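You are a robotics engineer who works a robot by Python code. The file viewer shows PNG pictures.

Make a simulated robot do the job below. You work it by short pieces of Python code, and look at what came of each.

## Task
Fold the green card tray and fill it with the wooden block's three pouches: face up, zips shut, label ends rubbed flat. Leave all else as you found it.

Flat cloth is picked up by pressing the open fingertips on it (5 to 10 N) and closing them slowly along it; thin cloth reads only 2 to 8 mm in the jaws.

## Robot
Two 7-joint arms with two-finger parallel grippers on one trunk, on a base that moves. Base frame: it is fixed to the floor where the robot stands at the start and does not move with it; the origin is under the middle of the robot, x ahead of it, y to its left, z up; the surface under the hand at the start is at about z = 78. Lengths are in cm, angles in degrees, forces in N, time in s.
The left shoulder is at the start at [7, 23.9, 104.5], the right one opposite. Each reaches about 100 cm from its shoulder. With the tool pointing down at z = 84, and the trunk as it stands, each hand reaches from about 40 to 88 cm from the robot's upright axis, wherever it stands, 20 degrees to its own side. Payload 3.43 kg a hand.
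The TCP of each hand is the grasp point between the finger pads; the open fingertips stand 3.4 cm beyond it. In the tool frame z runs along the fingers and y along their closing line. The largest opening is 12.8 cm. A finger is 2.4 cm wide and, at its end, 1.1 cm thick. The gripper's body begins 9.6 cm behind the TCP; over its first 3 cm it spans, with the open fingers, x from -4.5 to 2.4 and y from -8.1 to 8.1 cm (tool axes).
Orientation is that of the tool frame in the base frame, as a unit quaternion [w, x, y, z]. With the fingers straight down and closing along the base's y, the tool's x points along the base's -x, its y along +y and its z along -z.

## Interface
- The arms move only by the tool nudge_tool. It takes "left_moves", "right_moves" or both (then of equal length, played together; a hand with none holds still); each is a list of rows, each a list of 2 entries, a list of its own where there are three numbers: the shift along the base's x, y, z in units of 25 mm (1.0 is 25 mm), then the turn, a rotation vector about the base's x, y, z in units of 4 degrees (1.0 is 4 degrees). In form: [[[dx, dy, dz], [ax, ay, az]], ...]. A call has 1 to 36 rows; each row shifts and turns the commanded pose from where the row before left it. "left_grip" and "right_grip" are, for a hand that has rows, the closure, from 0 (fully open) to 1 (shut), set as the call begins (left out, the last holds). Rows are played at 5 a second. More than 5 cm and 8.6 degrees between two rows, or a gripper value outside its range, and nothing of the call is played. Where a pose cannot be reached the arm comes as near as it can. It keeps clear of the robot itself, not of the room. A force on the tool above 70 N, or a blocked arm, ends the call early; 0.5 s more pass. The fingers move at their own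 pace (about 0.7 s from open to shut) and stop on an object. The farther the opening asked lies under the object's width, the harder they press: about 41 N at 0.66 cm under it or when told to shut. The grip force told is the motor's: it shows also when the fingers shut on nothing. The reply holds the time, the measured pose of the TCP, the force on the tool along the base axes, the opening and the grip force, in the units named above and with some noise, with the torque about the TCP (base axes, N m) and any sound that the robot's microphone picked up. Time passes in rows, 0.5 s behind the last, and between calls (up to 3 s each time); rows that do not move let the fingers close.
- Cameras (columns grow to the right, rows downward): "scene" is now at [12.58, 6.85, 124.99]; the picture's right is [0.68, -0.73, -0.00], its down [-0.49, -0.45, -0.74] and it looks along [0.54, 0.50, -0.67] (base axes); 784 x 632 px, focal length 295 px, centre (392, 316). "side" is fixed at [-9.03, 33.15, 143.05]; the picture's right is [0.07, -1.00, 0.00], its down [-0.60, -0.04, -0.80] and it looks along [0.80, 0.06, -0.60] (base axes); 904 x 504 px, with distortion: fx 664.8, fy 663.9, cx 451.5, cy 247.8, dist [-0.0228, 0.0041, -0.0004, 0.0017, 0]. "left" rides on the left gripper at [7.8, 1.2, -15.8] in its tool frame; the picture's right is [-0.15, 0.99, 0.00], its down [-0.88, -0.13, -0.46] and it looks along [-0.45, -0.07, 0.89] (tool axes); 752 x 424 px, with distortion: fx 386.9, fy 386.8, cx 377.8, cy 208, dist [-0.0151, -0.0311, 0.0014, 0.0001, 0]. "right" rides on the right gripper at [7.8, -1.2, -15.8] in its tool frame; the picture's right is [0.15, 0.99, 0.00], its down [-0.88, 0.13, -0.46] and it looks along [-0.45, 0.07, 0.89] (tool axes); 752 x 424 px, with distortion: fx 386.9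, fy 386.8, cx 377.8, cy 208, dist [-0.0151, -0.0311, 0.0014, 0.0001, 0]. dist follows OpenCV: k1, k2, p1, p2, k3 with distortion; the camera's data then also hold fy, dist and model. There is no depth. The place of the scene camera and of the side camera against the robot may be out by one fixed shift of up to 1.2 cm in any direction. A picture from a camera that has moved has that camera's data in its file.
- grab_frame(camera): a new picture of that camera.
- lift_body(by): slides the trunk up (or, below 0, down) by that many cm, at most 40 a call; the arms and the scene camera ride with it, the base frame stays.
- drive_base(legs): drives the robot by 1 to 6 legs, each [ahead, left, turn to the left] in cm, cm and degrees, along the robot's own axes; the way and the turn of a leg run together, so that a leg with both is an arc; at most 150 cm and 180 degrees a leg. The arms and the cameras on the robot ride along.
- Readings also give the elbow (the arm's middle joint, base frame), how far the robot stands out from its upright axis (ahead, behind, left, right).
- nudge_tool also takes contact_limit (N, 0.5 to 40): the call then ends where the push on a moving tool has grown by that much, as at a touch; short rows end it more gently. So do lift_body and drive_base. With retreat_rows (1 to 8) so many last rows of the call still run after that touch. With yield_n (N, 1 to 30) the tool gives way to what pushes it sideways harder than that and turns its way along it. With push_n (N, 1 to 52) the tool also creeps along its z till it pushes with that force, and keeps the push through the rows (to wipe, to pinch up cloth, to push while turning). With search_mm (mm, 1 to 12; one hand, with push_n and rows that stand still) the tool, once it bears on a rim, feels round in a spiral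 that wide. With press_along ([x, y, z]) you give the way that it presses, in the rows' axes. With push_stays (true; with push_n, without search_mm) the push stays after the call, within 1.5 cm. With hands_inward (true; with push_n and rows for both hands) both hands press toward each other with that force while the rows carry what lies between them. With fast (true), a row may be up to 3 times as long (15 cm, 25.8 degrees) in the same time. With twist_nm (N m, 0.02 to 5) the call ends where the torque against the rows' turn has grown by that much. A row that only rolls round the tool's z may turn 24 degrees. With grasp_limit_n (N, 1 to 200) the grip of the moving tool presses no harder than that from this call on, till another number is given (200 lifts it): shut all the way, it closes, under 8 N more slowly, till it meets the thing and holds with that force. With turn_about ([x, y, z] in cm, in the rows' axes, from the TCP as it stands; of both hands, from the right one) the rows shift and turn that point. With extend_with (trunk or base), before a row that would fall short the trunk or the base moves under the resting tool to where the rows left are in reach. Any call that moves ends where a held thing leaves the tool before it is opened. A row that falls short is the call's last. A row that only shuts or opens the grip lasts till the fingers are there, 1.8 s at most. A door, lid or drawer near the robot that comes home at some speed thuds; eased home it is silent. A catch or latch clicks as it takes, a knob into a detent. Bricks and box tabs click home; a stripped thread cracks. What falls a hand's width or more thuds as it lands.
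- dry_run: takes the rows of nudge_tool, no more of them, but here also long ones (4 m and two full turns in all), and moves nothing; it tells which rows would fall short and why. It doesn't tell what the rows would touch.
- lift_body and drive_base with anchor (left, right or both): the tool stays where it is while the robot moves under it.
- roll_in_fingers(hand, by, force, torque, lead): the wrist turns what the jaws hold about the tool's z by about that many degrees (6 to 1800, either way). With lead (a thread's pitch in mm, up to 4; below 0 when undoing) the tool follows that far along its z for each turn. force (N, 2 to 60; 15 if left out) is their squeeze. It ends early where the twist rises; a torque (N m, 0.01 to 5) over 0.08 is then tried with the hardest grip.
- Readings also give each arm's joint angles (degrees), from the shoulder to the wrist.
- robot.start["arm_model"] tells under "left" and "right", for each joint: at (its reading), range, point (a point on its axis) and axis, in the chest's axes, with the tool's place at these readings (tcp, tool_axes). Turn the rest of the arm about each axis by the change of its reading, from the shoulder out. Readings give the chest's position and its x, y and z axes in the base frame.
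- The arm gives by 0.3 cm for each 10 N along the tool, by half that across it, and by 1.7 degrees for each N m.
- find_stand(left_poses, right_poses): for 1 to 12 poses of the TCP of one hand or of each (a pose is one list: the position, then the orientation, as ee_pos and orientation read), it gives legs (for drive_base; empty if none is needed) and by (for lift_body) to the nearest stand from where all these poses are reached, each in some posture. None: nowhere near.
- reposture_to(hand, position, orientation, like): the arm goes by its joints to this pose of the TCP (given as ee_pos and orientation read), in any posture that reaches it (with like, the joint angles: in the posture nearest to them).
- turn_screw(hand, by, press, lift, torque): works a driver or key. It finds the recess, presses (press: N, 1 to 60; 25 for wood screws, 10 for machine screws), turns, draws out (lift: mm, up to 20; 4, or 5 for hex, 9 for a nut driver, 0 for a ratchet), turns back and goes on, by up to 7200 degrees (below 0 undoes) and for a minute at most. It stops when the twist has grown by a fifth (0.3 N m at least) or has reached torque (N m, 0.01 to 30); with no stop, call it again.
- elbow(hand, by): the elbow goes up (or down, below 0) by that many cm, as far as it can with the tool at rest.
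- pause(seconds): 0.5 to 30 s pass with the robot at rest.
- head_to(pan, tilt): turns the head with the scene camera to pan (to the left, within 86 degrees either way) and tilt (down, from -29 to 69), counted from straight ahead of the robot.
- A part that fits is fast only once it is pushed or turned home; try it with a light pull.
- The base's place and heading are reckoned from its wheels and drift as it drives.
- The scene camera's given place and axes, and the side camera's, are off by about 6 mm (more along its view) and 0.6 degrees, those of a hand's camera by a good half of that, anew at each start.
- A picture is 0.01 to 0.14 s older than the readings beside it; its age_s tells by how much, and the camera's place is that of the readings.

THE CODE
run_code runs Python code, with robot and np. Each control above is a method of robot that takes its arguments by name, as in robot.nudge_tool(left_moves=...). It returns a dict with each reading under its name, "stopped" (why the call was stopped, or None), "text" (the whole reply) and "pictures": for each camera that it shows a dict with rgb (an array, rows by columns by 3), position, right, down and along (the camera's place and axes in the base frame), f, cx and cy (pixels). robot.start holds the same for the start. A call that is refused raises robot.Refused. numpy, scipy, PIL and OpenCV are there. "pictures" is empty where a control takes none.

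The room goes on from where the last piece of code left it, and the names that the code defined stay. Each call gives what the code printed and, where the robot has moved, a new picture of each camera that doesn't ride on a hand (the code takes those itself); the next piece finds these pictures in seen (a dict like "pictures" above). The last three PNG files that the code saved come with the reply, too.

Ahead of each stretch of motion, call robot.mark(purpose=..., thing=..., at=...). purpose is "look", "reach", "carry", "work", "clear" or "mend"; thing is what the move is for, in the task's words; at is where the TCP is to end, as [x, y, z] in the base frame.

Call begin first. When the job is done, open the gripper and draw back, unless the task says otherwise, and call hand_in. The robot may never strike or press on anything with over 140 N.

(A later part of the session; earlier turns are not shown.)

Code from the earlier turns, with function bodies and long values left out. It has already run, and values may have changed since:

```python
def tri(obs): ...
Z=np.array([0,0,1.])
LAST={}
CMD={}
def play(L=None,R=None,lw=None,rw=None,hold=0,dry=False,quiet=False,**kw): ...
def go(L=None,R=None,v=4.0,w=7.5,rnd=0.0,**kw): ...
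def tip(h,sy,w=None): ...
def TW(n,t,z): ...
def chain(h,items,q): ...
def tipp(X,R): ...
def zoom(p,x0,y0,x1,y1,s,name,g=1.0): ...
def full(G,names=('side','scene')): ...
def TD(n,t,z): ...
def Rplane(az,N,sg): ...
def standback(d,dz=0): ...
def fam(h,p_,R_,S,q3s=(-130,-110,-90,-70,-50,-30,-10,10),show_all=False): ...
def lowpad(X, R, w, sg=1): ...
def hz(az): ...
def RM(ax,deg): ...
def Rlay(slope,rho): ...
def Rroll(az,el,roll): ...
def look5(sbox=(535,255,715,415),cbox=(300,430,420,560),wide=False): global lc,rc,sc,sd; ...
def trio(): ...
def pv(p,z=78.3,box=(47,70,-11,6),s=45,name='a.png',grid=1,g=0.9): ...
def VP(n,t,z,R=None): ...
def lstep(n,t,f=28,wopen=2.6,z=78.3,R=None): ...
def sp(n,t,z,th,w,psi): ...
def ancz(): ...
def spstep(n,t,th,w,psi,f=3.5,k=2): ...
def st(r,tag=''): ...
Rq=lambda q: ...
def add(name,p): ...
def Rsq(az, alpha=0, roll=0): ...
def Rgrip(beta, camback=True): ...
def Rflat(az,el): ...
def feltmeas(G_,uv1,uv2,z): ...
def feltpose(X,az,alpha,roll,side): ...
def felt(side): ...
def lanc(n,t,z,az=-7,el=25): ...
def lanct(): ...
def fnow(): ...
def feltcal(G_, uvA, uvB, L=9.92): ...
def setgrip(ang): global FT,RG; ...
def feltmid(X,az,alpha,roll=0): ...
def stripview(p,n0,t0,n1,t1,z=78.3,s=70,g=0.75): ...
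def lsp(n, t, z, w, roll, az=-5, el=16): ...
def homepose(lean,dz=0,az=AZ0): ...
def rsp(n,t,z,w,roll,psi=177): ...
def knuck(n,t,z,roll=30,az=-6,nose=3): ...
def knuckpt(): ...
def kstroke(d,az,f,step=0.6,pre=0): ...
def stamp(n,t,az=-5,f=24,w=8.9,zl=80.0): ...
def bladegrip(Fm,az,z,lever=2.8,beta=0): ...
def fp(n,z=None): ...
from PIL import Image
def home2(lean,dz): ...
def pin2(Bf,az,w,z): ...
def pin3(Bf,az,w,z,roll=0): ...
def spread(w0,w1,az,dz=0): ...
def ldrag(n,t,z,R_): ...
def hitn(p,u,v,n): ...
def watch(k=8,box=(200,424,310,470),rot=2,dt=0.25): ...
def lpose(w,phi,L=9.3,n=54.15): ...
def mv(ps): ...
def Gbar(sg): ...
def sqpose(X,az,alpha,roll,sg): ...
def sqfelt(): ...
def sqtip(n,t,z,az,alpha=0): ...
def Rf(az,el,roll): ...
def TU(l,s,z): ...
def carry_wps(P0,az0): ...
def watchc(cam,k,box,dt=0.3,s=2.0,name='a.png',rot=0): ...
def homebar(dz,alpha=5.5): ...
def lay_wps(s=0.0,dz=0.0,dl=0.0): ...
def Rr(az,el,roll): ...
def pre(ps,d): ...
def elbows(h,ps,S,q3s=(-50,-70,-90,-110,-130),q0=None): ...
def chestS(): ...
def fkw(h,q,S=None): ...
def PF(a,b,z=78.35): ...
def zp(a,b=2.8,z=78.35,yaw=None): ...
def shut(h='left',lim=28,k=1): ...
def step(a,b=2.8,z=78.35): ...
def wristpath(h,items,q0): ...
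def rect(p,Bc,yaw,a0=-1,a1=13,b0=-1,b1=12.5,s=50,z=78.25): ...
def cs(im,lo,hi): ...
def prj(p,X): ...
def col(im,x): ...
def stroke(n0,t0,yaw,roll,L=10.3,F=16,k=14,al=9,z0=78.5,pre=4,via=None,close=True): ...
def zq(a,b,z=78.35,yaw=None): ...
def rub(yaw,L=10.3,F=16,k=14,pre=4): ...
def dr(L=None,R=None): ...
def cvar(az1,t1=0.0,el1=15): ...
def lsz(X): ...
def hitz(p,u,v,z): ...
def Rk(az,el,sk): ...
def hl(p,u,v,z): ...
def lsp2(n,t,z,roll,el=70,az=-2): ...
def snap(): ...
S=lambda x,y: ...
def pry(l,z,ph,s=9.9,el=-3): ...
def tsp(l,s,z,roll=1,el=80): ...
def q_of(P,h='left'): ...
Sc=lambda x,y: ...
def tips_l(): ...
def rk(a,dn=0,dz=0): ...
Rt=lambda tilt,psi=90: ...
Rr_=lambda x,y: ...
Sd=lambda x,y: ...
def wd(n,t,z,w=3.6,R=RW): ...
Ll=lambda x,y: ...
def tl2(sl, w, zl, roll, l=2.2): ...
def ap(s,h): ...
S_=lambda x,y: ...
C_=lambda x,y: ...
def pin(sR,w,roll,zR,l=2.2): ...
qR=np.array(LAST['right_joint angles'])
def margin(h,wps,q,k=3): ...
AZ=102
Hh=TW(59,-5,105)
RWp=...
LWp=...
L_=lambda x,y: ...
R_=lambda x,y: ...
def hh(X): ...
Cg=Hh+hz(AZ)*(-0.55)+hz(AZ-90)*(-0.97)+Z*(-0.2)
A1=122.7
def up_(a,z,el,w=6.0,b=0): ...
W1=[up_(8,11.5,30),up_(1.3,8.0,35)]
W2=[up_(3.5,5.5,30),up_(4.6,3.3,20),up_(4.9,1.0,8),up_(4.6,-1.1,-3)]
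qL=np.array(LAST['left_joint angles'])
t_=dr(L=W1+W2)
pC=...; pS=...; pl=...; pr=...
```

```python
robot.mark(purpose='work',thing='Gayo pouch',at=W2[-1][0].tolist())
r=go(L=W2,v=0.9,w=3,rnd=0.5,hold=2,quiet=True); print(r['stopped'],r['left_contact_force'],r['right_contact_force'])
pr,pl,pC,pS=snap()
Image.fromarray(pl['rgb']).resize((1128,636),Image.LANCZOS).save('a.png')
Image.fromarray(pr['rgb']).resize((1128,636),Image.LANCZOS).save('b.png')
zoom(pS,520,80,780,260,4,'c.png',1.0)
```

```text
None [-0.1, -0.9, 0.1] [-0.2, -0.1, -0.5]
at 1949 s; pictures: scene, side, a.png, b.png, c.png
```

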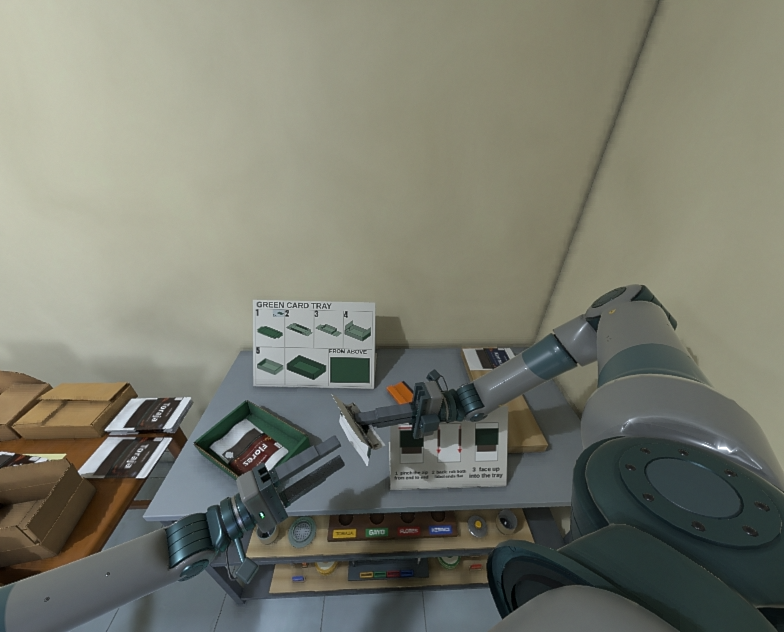

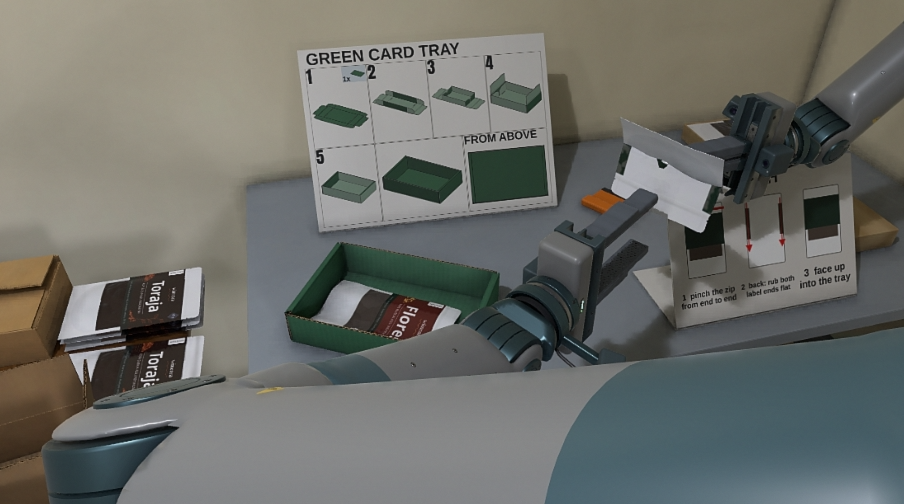

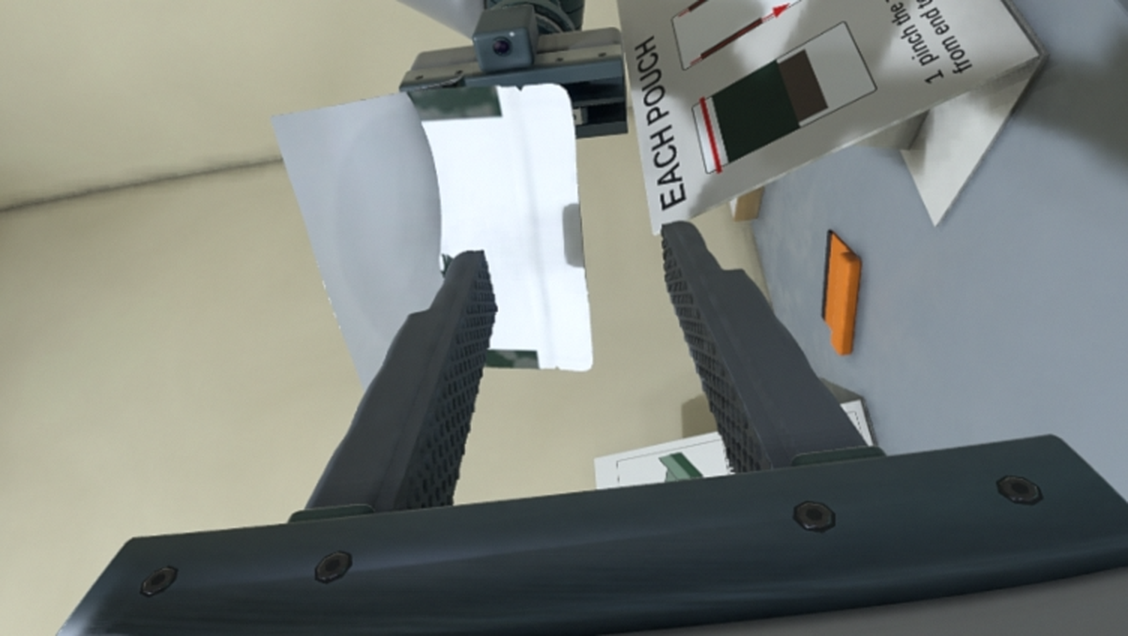

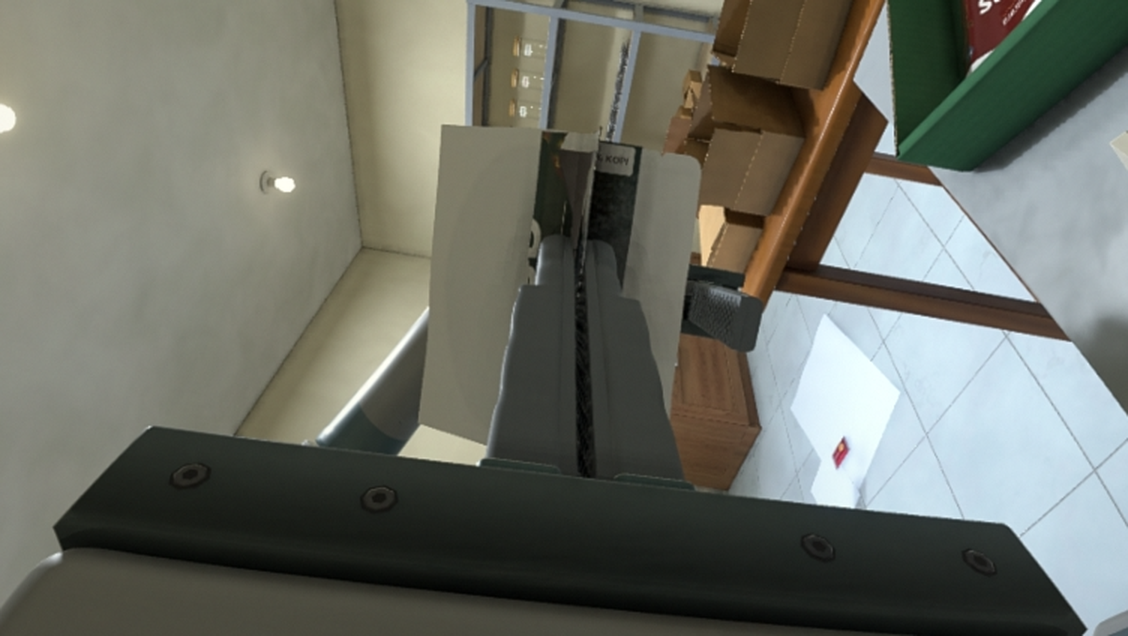

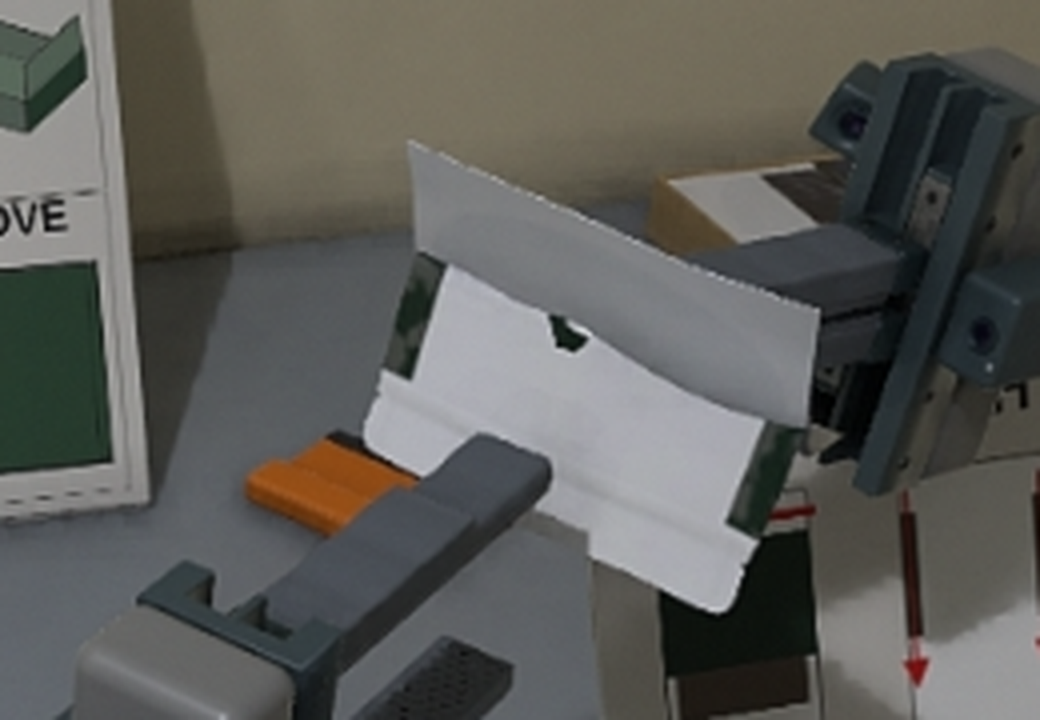

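```python
for nm,o in [('foot far',[(pl,360/1.5,388/1.5),(pr,442/1.5,125/1.5)]),('foot near',[(pl,272/1.5,118/1.5),(pr,419/1.5,425/1.5)]),('zip far',[(pl,592/1.5,370/1.5),(pr,702/1.5,156/1.5)])]:
    X_,e=tri(o); d=X_-Cg; print(nm,np.round([d@hz(A1),d@hz(A1-90),d[2]],2),e)
def qp(a,z,el,b=0):
    e=np.radians(el); return tipp(Cg+hz(A1)*(a-1.1*np.sin(e))+Z*(z+1.1*np.cos(e))+hz(A1-90)*b,Rf(A1-180,el,0))
W3=[qp(8.5,-1.5,8),qp(7.5,6.5,26),qp(4.5,8.6,32),qp(0.6,6.2,35)]
W4=[qp(1.9,4.3,35),qp(3.7,2.9,30),qp(4.8,0.8,20),qp(4.7,-1.5,12),qp(3.9,-3.1,10)]
qL=np.array(LAST['left_joint angles']); print(margin('left',W3+W4,qL))
```

```text
foot far [2.28 5.62 6.37] [0.31, 0.31]
foot near [ 3.12 -6.42  5.63] [0.19, 0.19]
zip far [ 1.55  6.15 -3.82] [0.19, 0.19]
(24, np.float64(0.0), 10, array([  70.,   23., -107.,  106.,   51.,    8.,  102.]))
at 1949 s; pictures: none, as the robot has not moved
```

```python
pr,pl,pC,pS=snap()
zoom(pl,160,30,420,290,4,'a.png',1.3)
zoom(pr,260,60,520,320,4,'b.png',0.7)
zoom(pC,315,380,405,475,10,'c.png',0.8)
```

```text
at 1954 s; pictures: a.png, b.png, c.png
```

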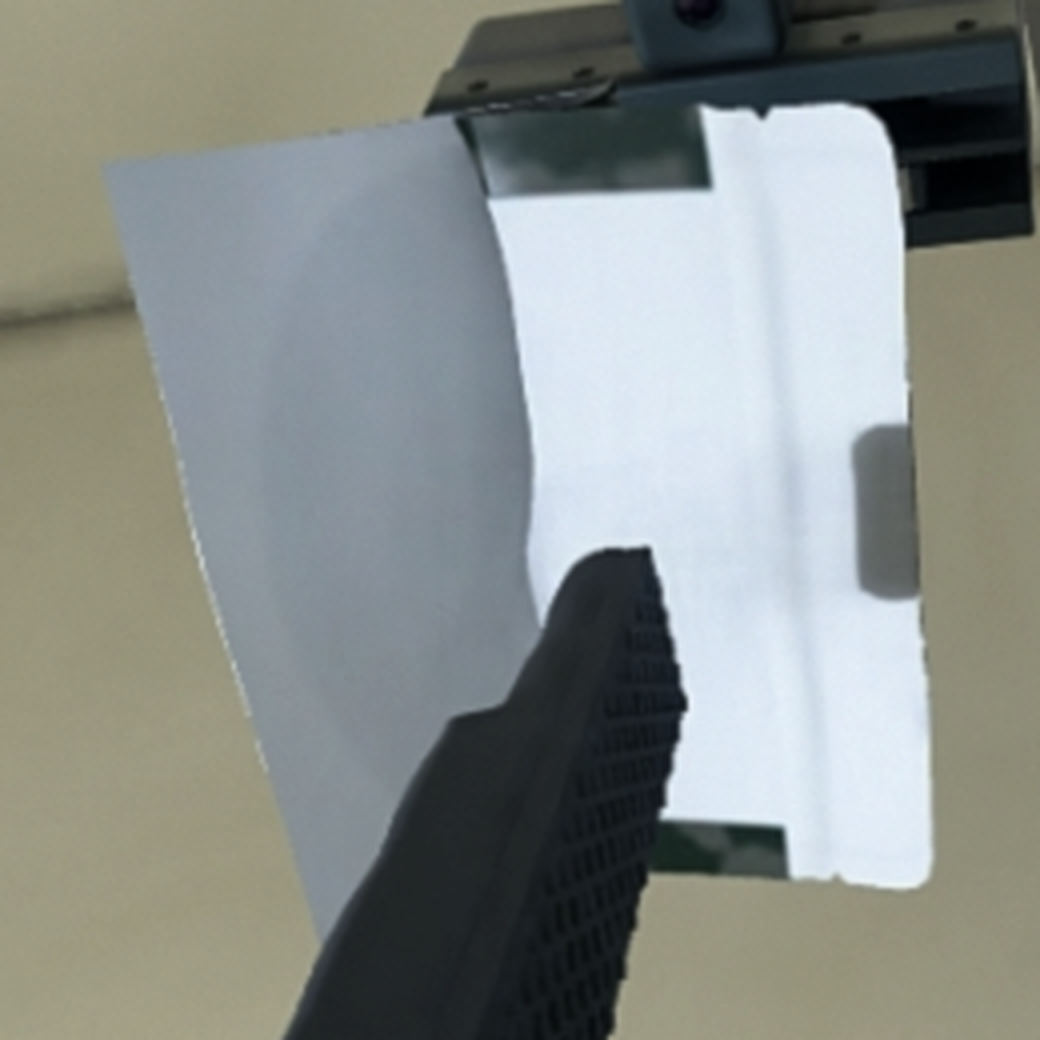

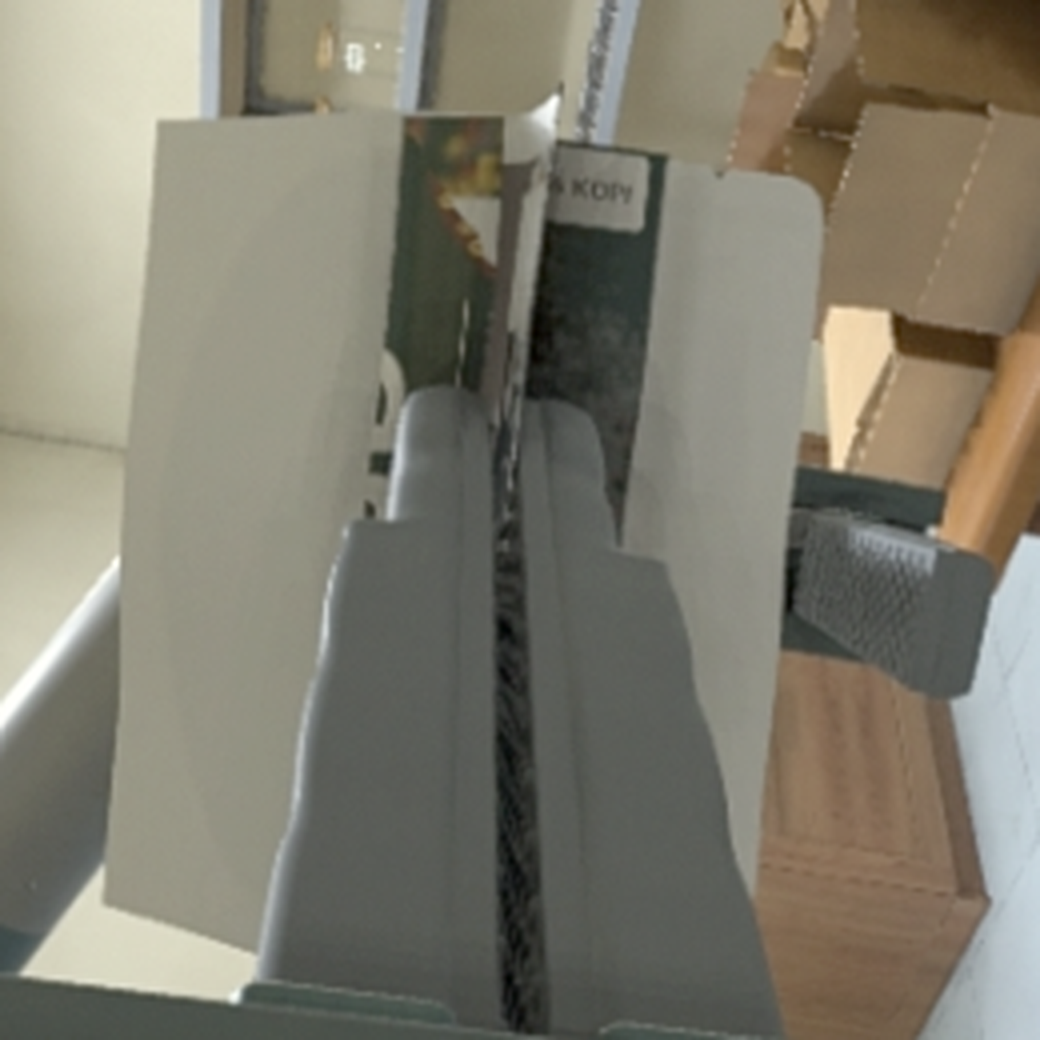

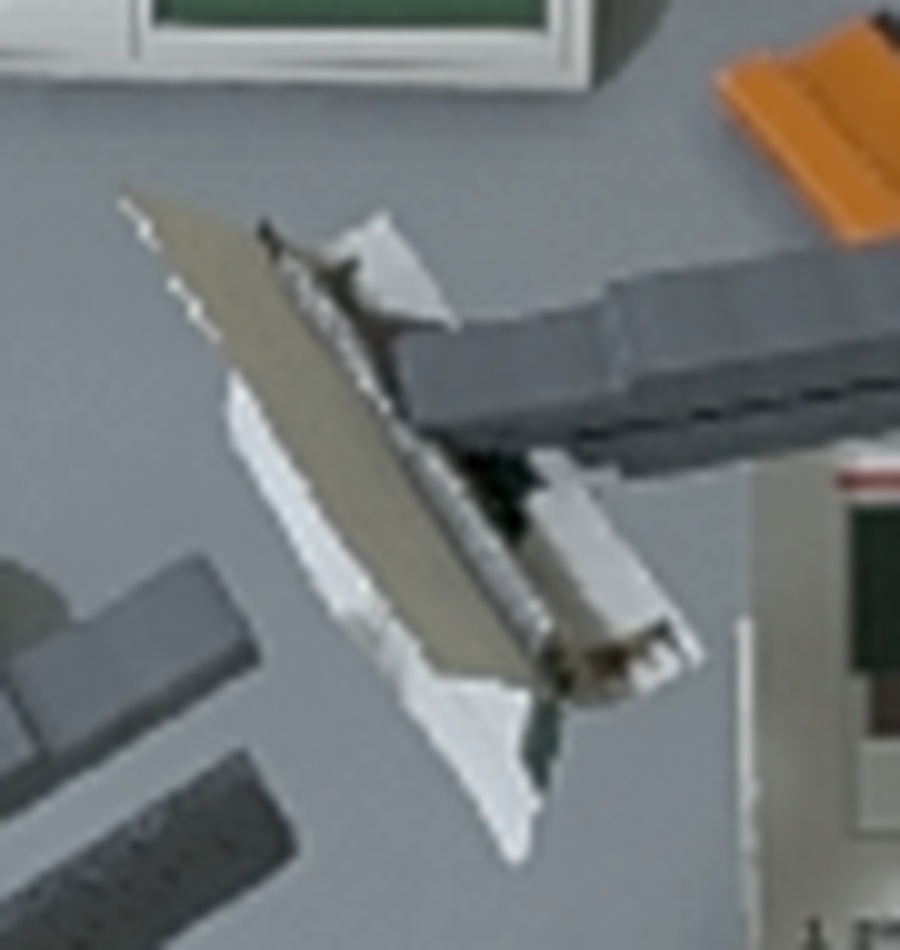

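```python
L_=lambda x,y:(pl,160+x/4,30+y/4); R_=lambda x,y:(pr,260+x/4,60+y/4); C_=lambda x,y:(pC,315+x/10,380+y/10)
def cg(X): d=X-Cg; return np.round([d@hz(A1),d@hz(A1-90),d[2]],2)
for nm,o in [('ridge far',[R_(403,117),C_(265,225)]),('zip near',[L_(893,102),C_(517,868)]),('zip far',[L_(935,890),R_(826,180)]),('label far',[L_(790,877),R_(667,156)]),('foot near',[L_(104,163),R_(104,903)]),('foot far',[R_(158,121),C_(120,190)])]:
    X_,e=tri(o); print(nm,cg(X_),e)
print('right tips',cg(tip('right',1)),cg(tip('right',-1)))
def lo_(a,z,el,w,b=0):   # from the pad tip of the lower finger
    e=np.radians(el); return tipp(Cg+hz(A1)*(a-w/2*np.sin(e))+Z*(z+w/2*np.cos(e))+hz(A1-90)*b,Rf(A1-180,el,0))
qL=np.array(LAST['left_joint angles'])
for el in (-20,-30,-40):
    W_=[lo_(6,-6.5,el/2,4),lo_(0,-3.6,el,4),lo_(2.6,1.3,el,4)]
    print(el,margin('left',W_,qL)); chain('left',[('',*W_[1])],qL)
```

```text
ridge far [0.2  5.58 1.92] [0.18, 0.18]
zip near [ 1.52 -6.08 -4.73] [0.46, 0.46]
zip far [ 2.15  6.2  -3.8 ] [0.23, 0.23]
label far [ 1.69  6.02 -1.42] [0.23, 0.23]
foot near [ 3.28 -6.66  5.2 ] [0.09, 0.09]
foot far [3.28 5.32 5.73] [0.44, 0.44]
right tips [-0.1   1.15  0.11] [-0.11  1.14  0.3 ]
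-20 (32, np.float64(0.0), 5, array([  61.,   19., -108.,   95.,   51.,   43.,   97.]))
         [  58.   14. -110.   85.   49.   47.   98.] e 0.00 mg 36 elbow [ 23.  37. 111.] wrist [44. 16. 94.]
-30 (32, np.float64(0.0), 7, array([  57.,   15., -108.,   87.,   48.,   56.,   98.]))
         [  53.   10. -109.   76.   46.   60.  100.] e 0.00 mg 32 elbow [ 24.  34. 108.] wrist [45. 15. 89.]
-40 (26, np.float64(0.0), 10, array([  52.,   11., -107.,   78.,   46.,   68.,  100.]))
         [  49.    4. -108.   65.   45.   74.  103.] e 0.00 mg 26 elbow [ 24.  29. 105.] wrist [46. 13. 85.]
at 1954 s; pictures: none, as the robot has not moved
```

```python
W5=[lo_(5,-8.2,-20,4),lo_(0.6,-5.2,-35,4)]
W6=[lo_(0.0,-4.0,-35,4),lo_(0.15,-3.0,-35,4),lo_(1.0,-1.7,-32,4),lo_(1.3,-1.2,-30,4)]
robot.mark(purpose='reach',thing='Gayo pouch',at=W6[-1][0].tolist())
r=go(L=W5,v=1.5,w=6,rnd=0.8,lw=4.0,quiet=True)
pr,pl,pC,pS=snap(); Image.fromarray(pr['rgb']).resize((1128,636),Image.LANCZOS).save('c.png')
r=go(L=W6,v=0.6,w=3,rnd=0.3,hold=1,contact_limit=5,quiet=True); print(r['stopped'],r['left_contact_force'],r['right_contact_force'])
pr,pl,pC,pS=snap()
Image.fromarray(pl['rgb']).resize((1128,636),Image.LANCZOS).save('a.png')
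Image.fromarray(pr['rgb']).resize((1128,636),Image.LANCZOS).save('b.png')
```

```text
None [-0.3, -0.5, -0.3] [-0.3, -0.2, 0.1]
at 1962 s; pictures: scene, side, c.png, a.png, b.png
```

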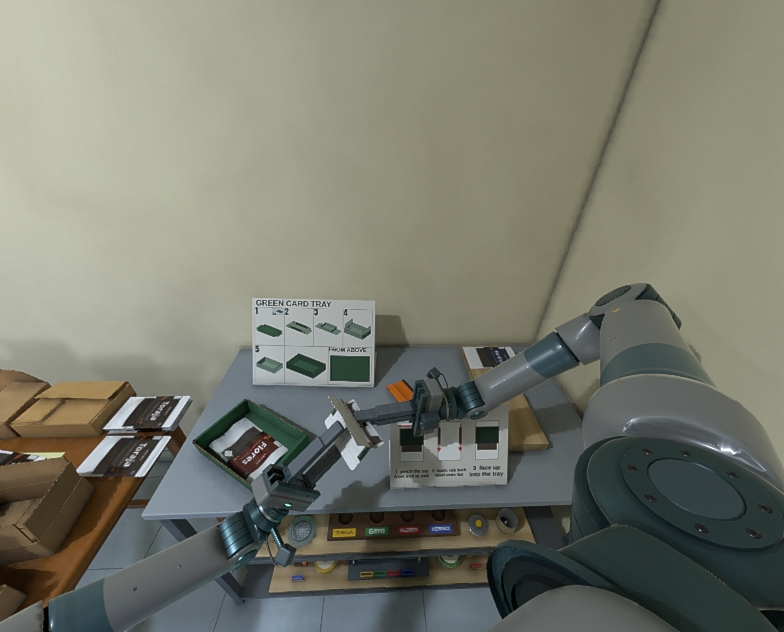

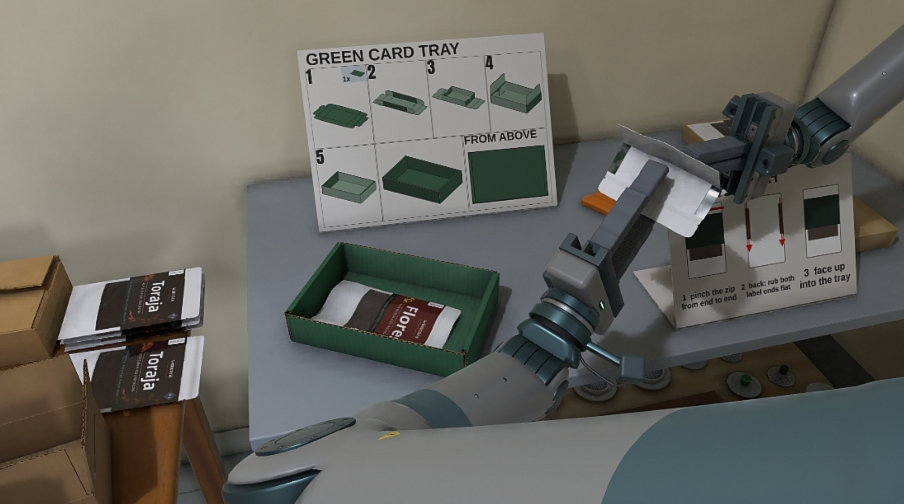

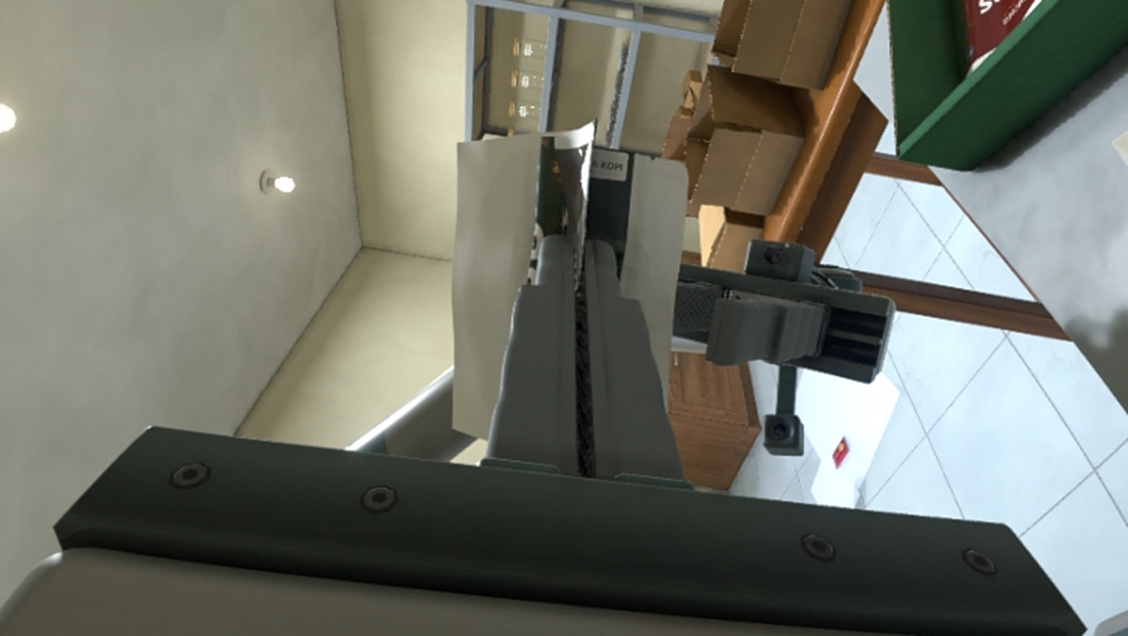

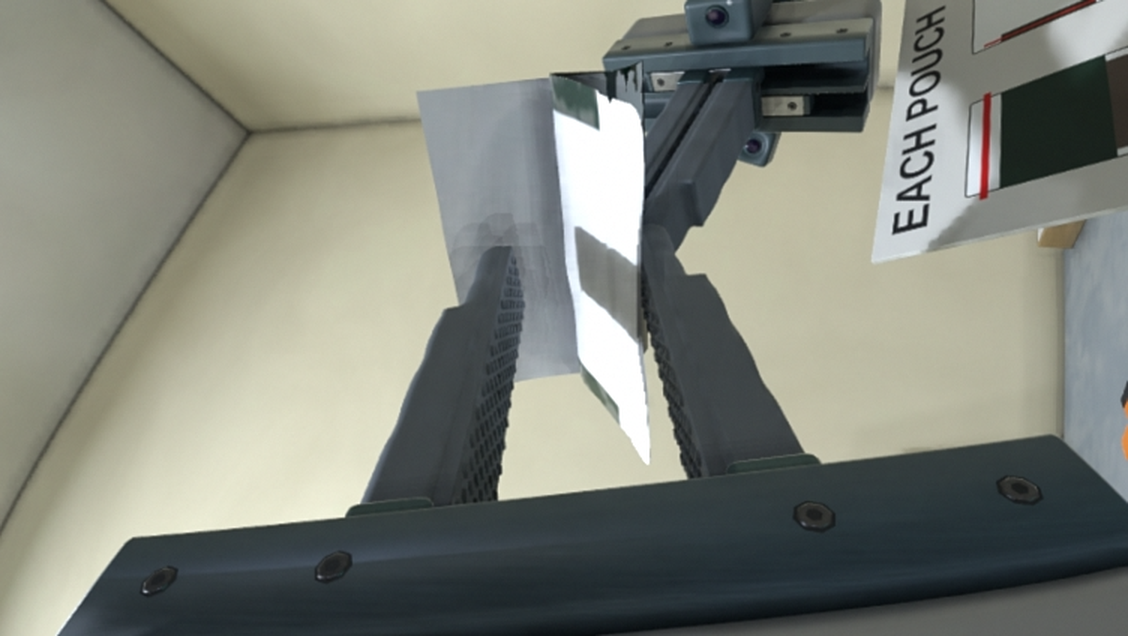

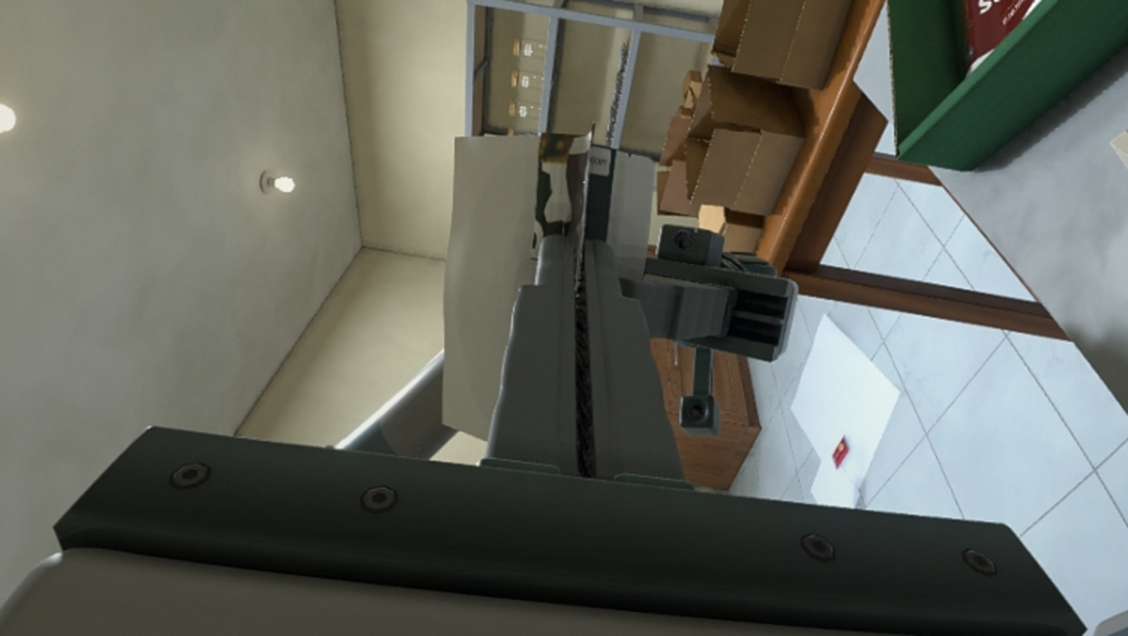

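```python
r=play(L=[CMD['left']],lw=0.0,hold=6,grasp_limit_n=6,quiet=True); print(r['left_gripper_width'],r['left_grip_force'],r['left_contact_force'],r['right_contact_force'],r['right_gripper_width'])
pr,pl,pC,pS=snap()
Image.fromarray(pl['rgb']).resize((1128,636),Image.LANCZOS).save('a.png')
zoom(pC,305,380,405,480,10,'b.png',0.8)
zoom(pS,560,90,780,260,5,'c.png',1.0)
```

```text
0.17 8.4 [-0.1, 0.4, -0.3] [-0.4, 0.3, 0.3] 0.19
at 1970 s; pictures: scene, side, a.png, b.png, c.png
```

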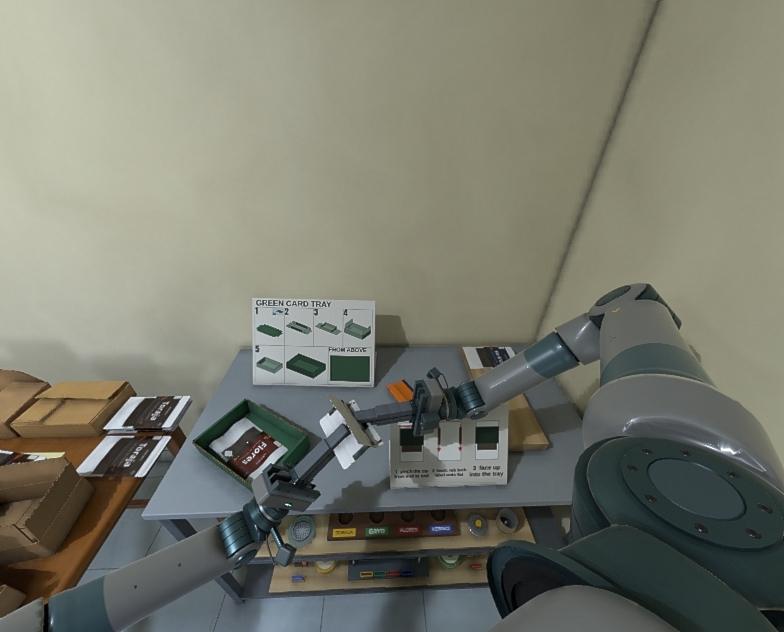

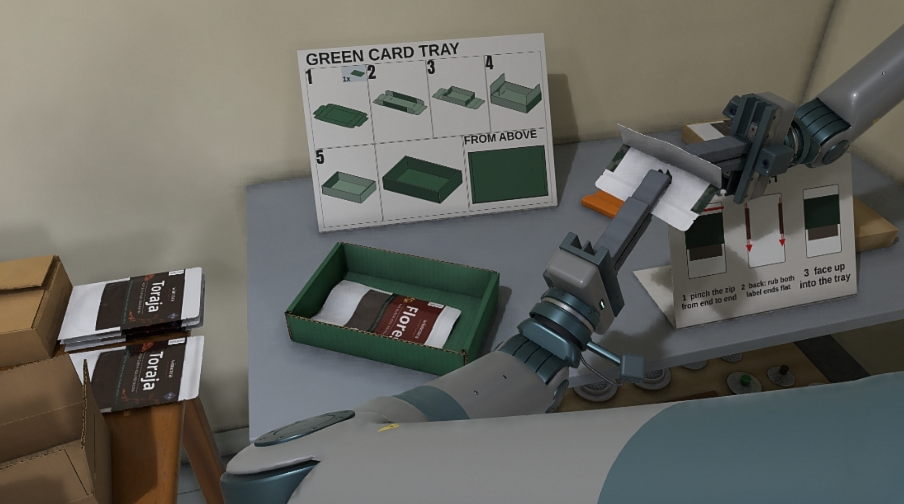

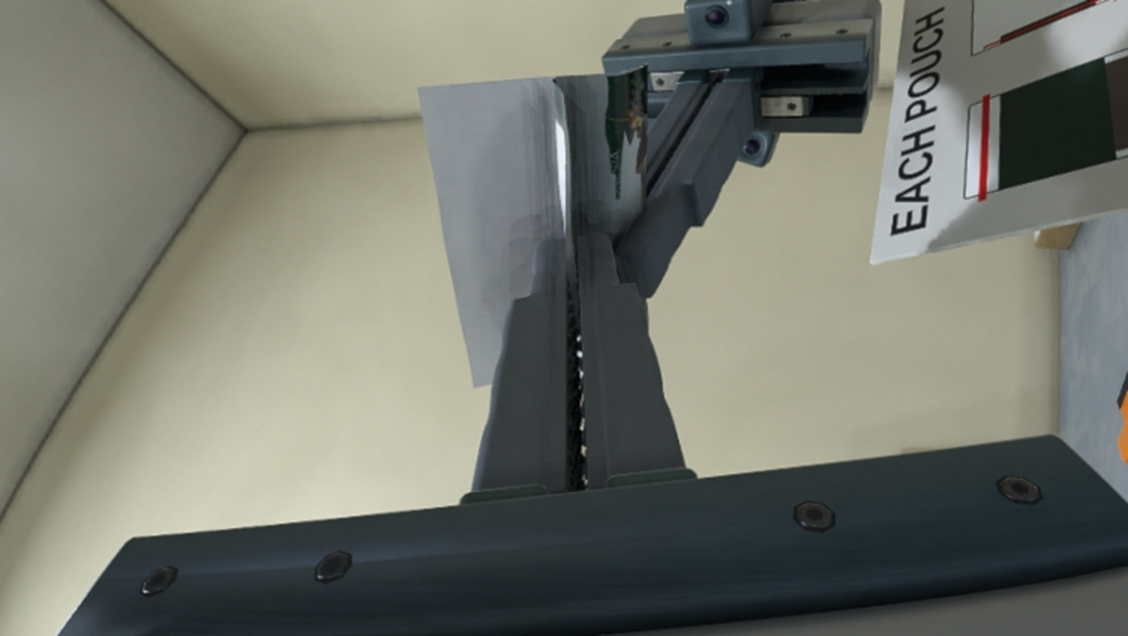

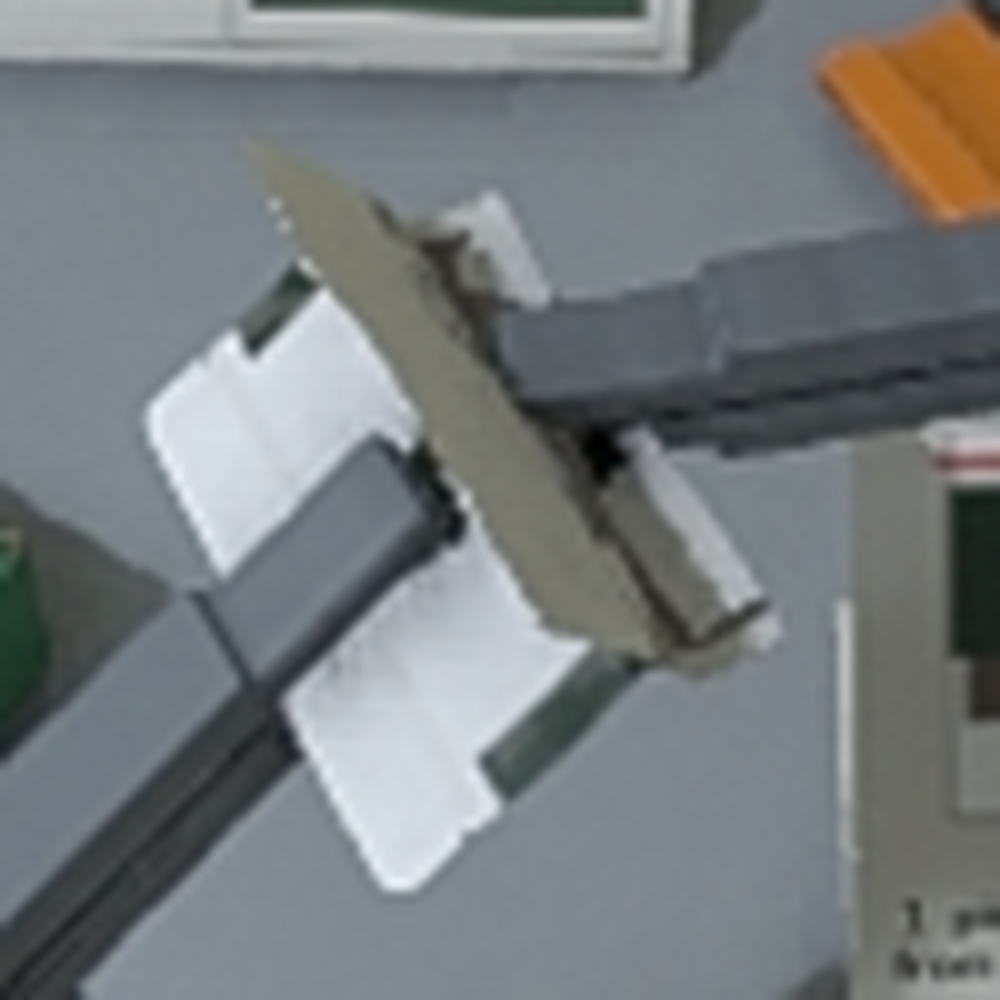

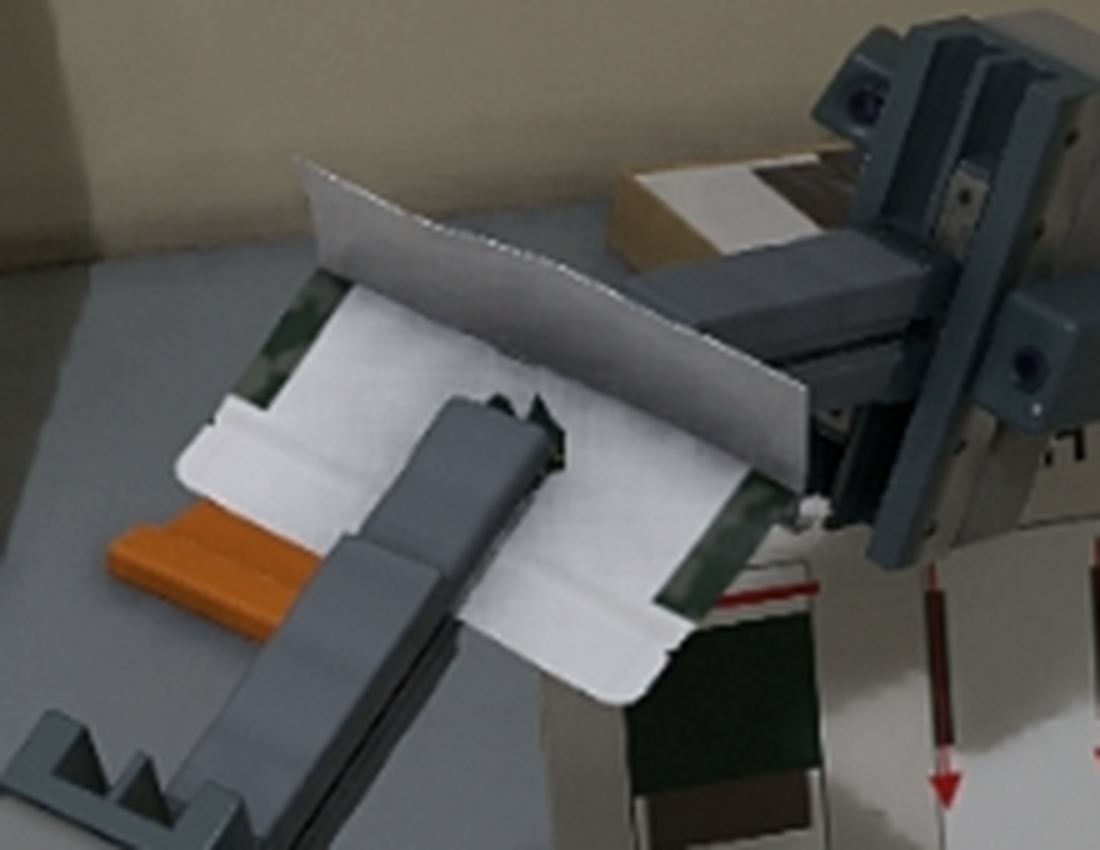

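```python
md=lambda a,z,el,b=0: lo_(a,z,el,0,b)
robot.mark(purpose='work',thing='Gayo pouch',at=md(4.3,0.1,-3)[0].tolist())
r=go(L=[md(3.1,0.8,-17),md(3.8,0.3,-6),md(4.3,0.1,-3)],v=0.35,w=3,rnd=0.3,hold=2,contact_limit=3.5,quiet=True); print(r['stopped'],r['left_contact_force'],r['right_contact_force'],r['right_gripper_width'],cg(tip('left',0)))
pr,pl,pC,pS=snap()
Image.fromarray(pl['rgb']).resize((1128,636),Image.LANCZOS).save('a.png')
zoom(pC,295,380,405,480,9,'b.png',0.8)
zoom(pS,560,90,780,260,5,'c.png',1.0)
```

```text
None [1.8, 0.1, 0.8] [-1.2, 0.6, 0.0] 0.18 [ 4.27 -0.12  0.03]
at 1975 s; pictures: scene, side, a.png, b.png, c.png
```

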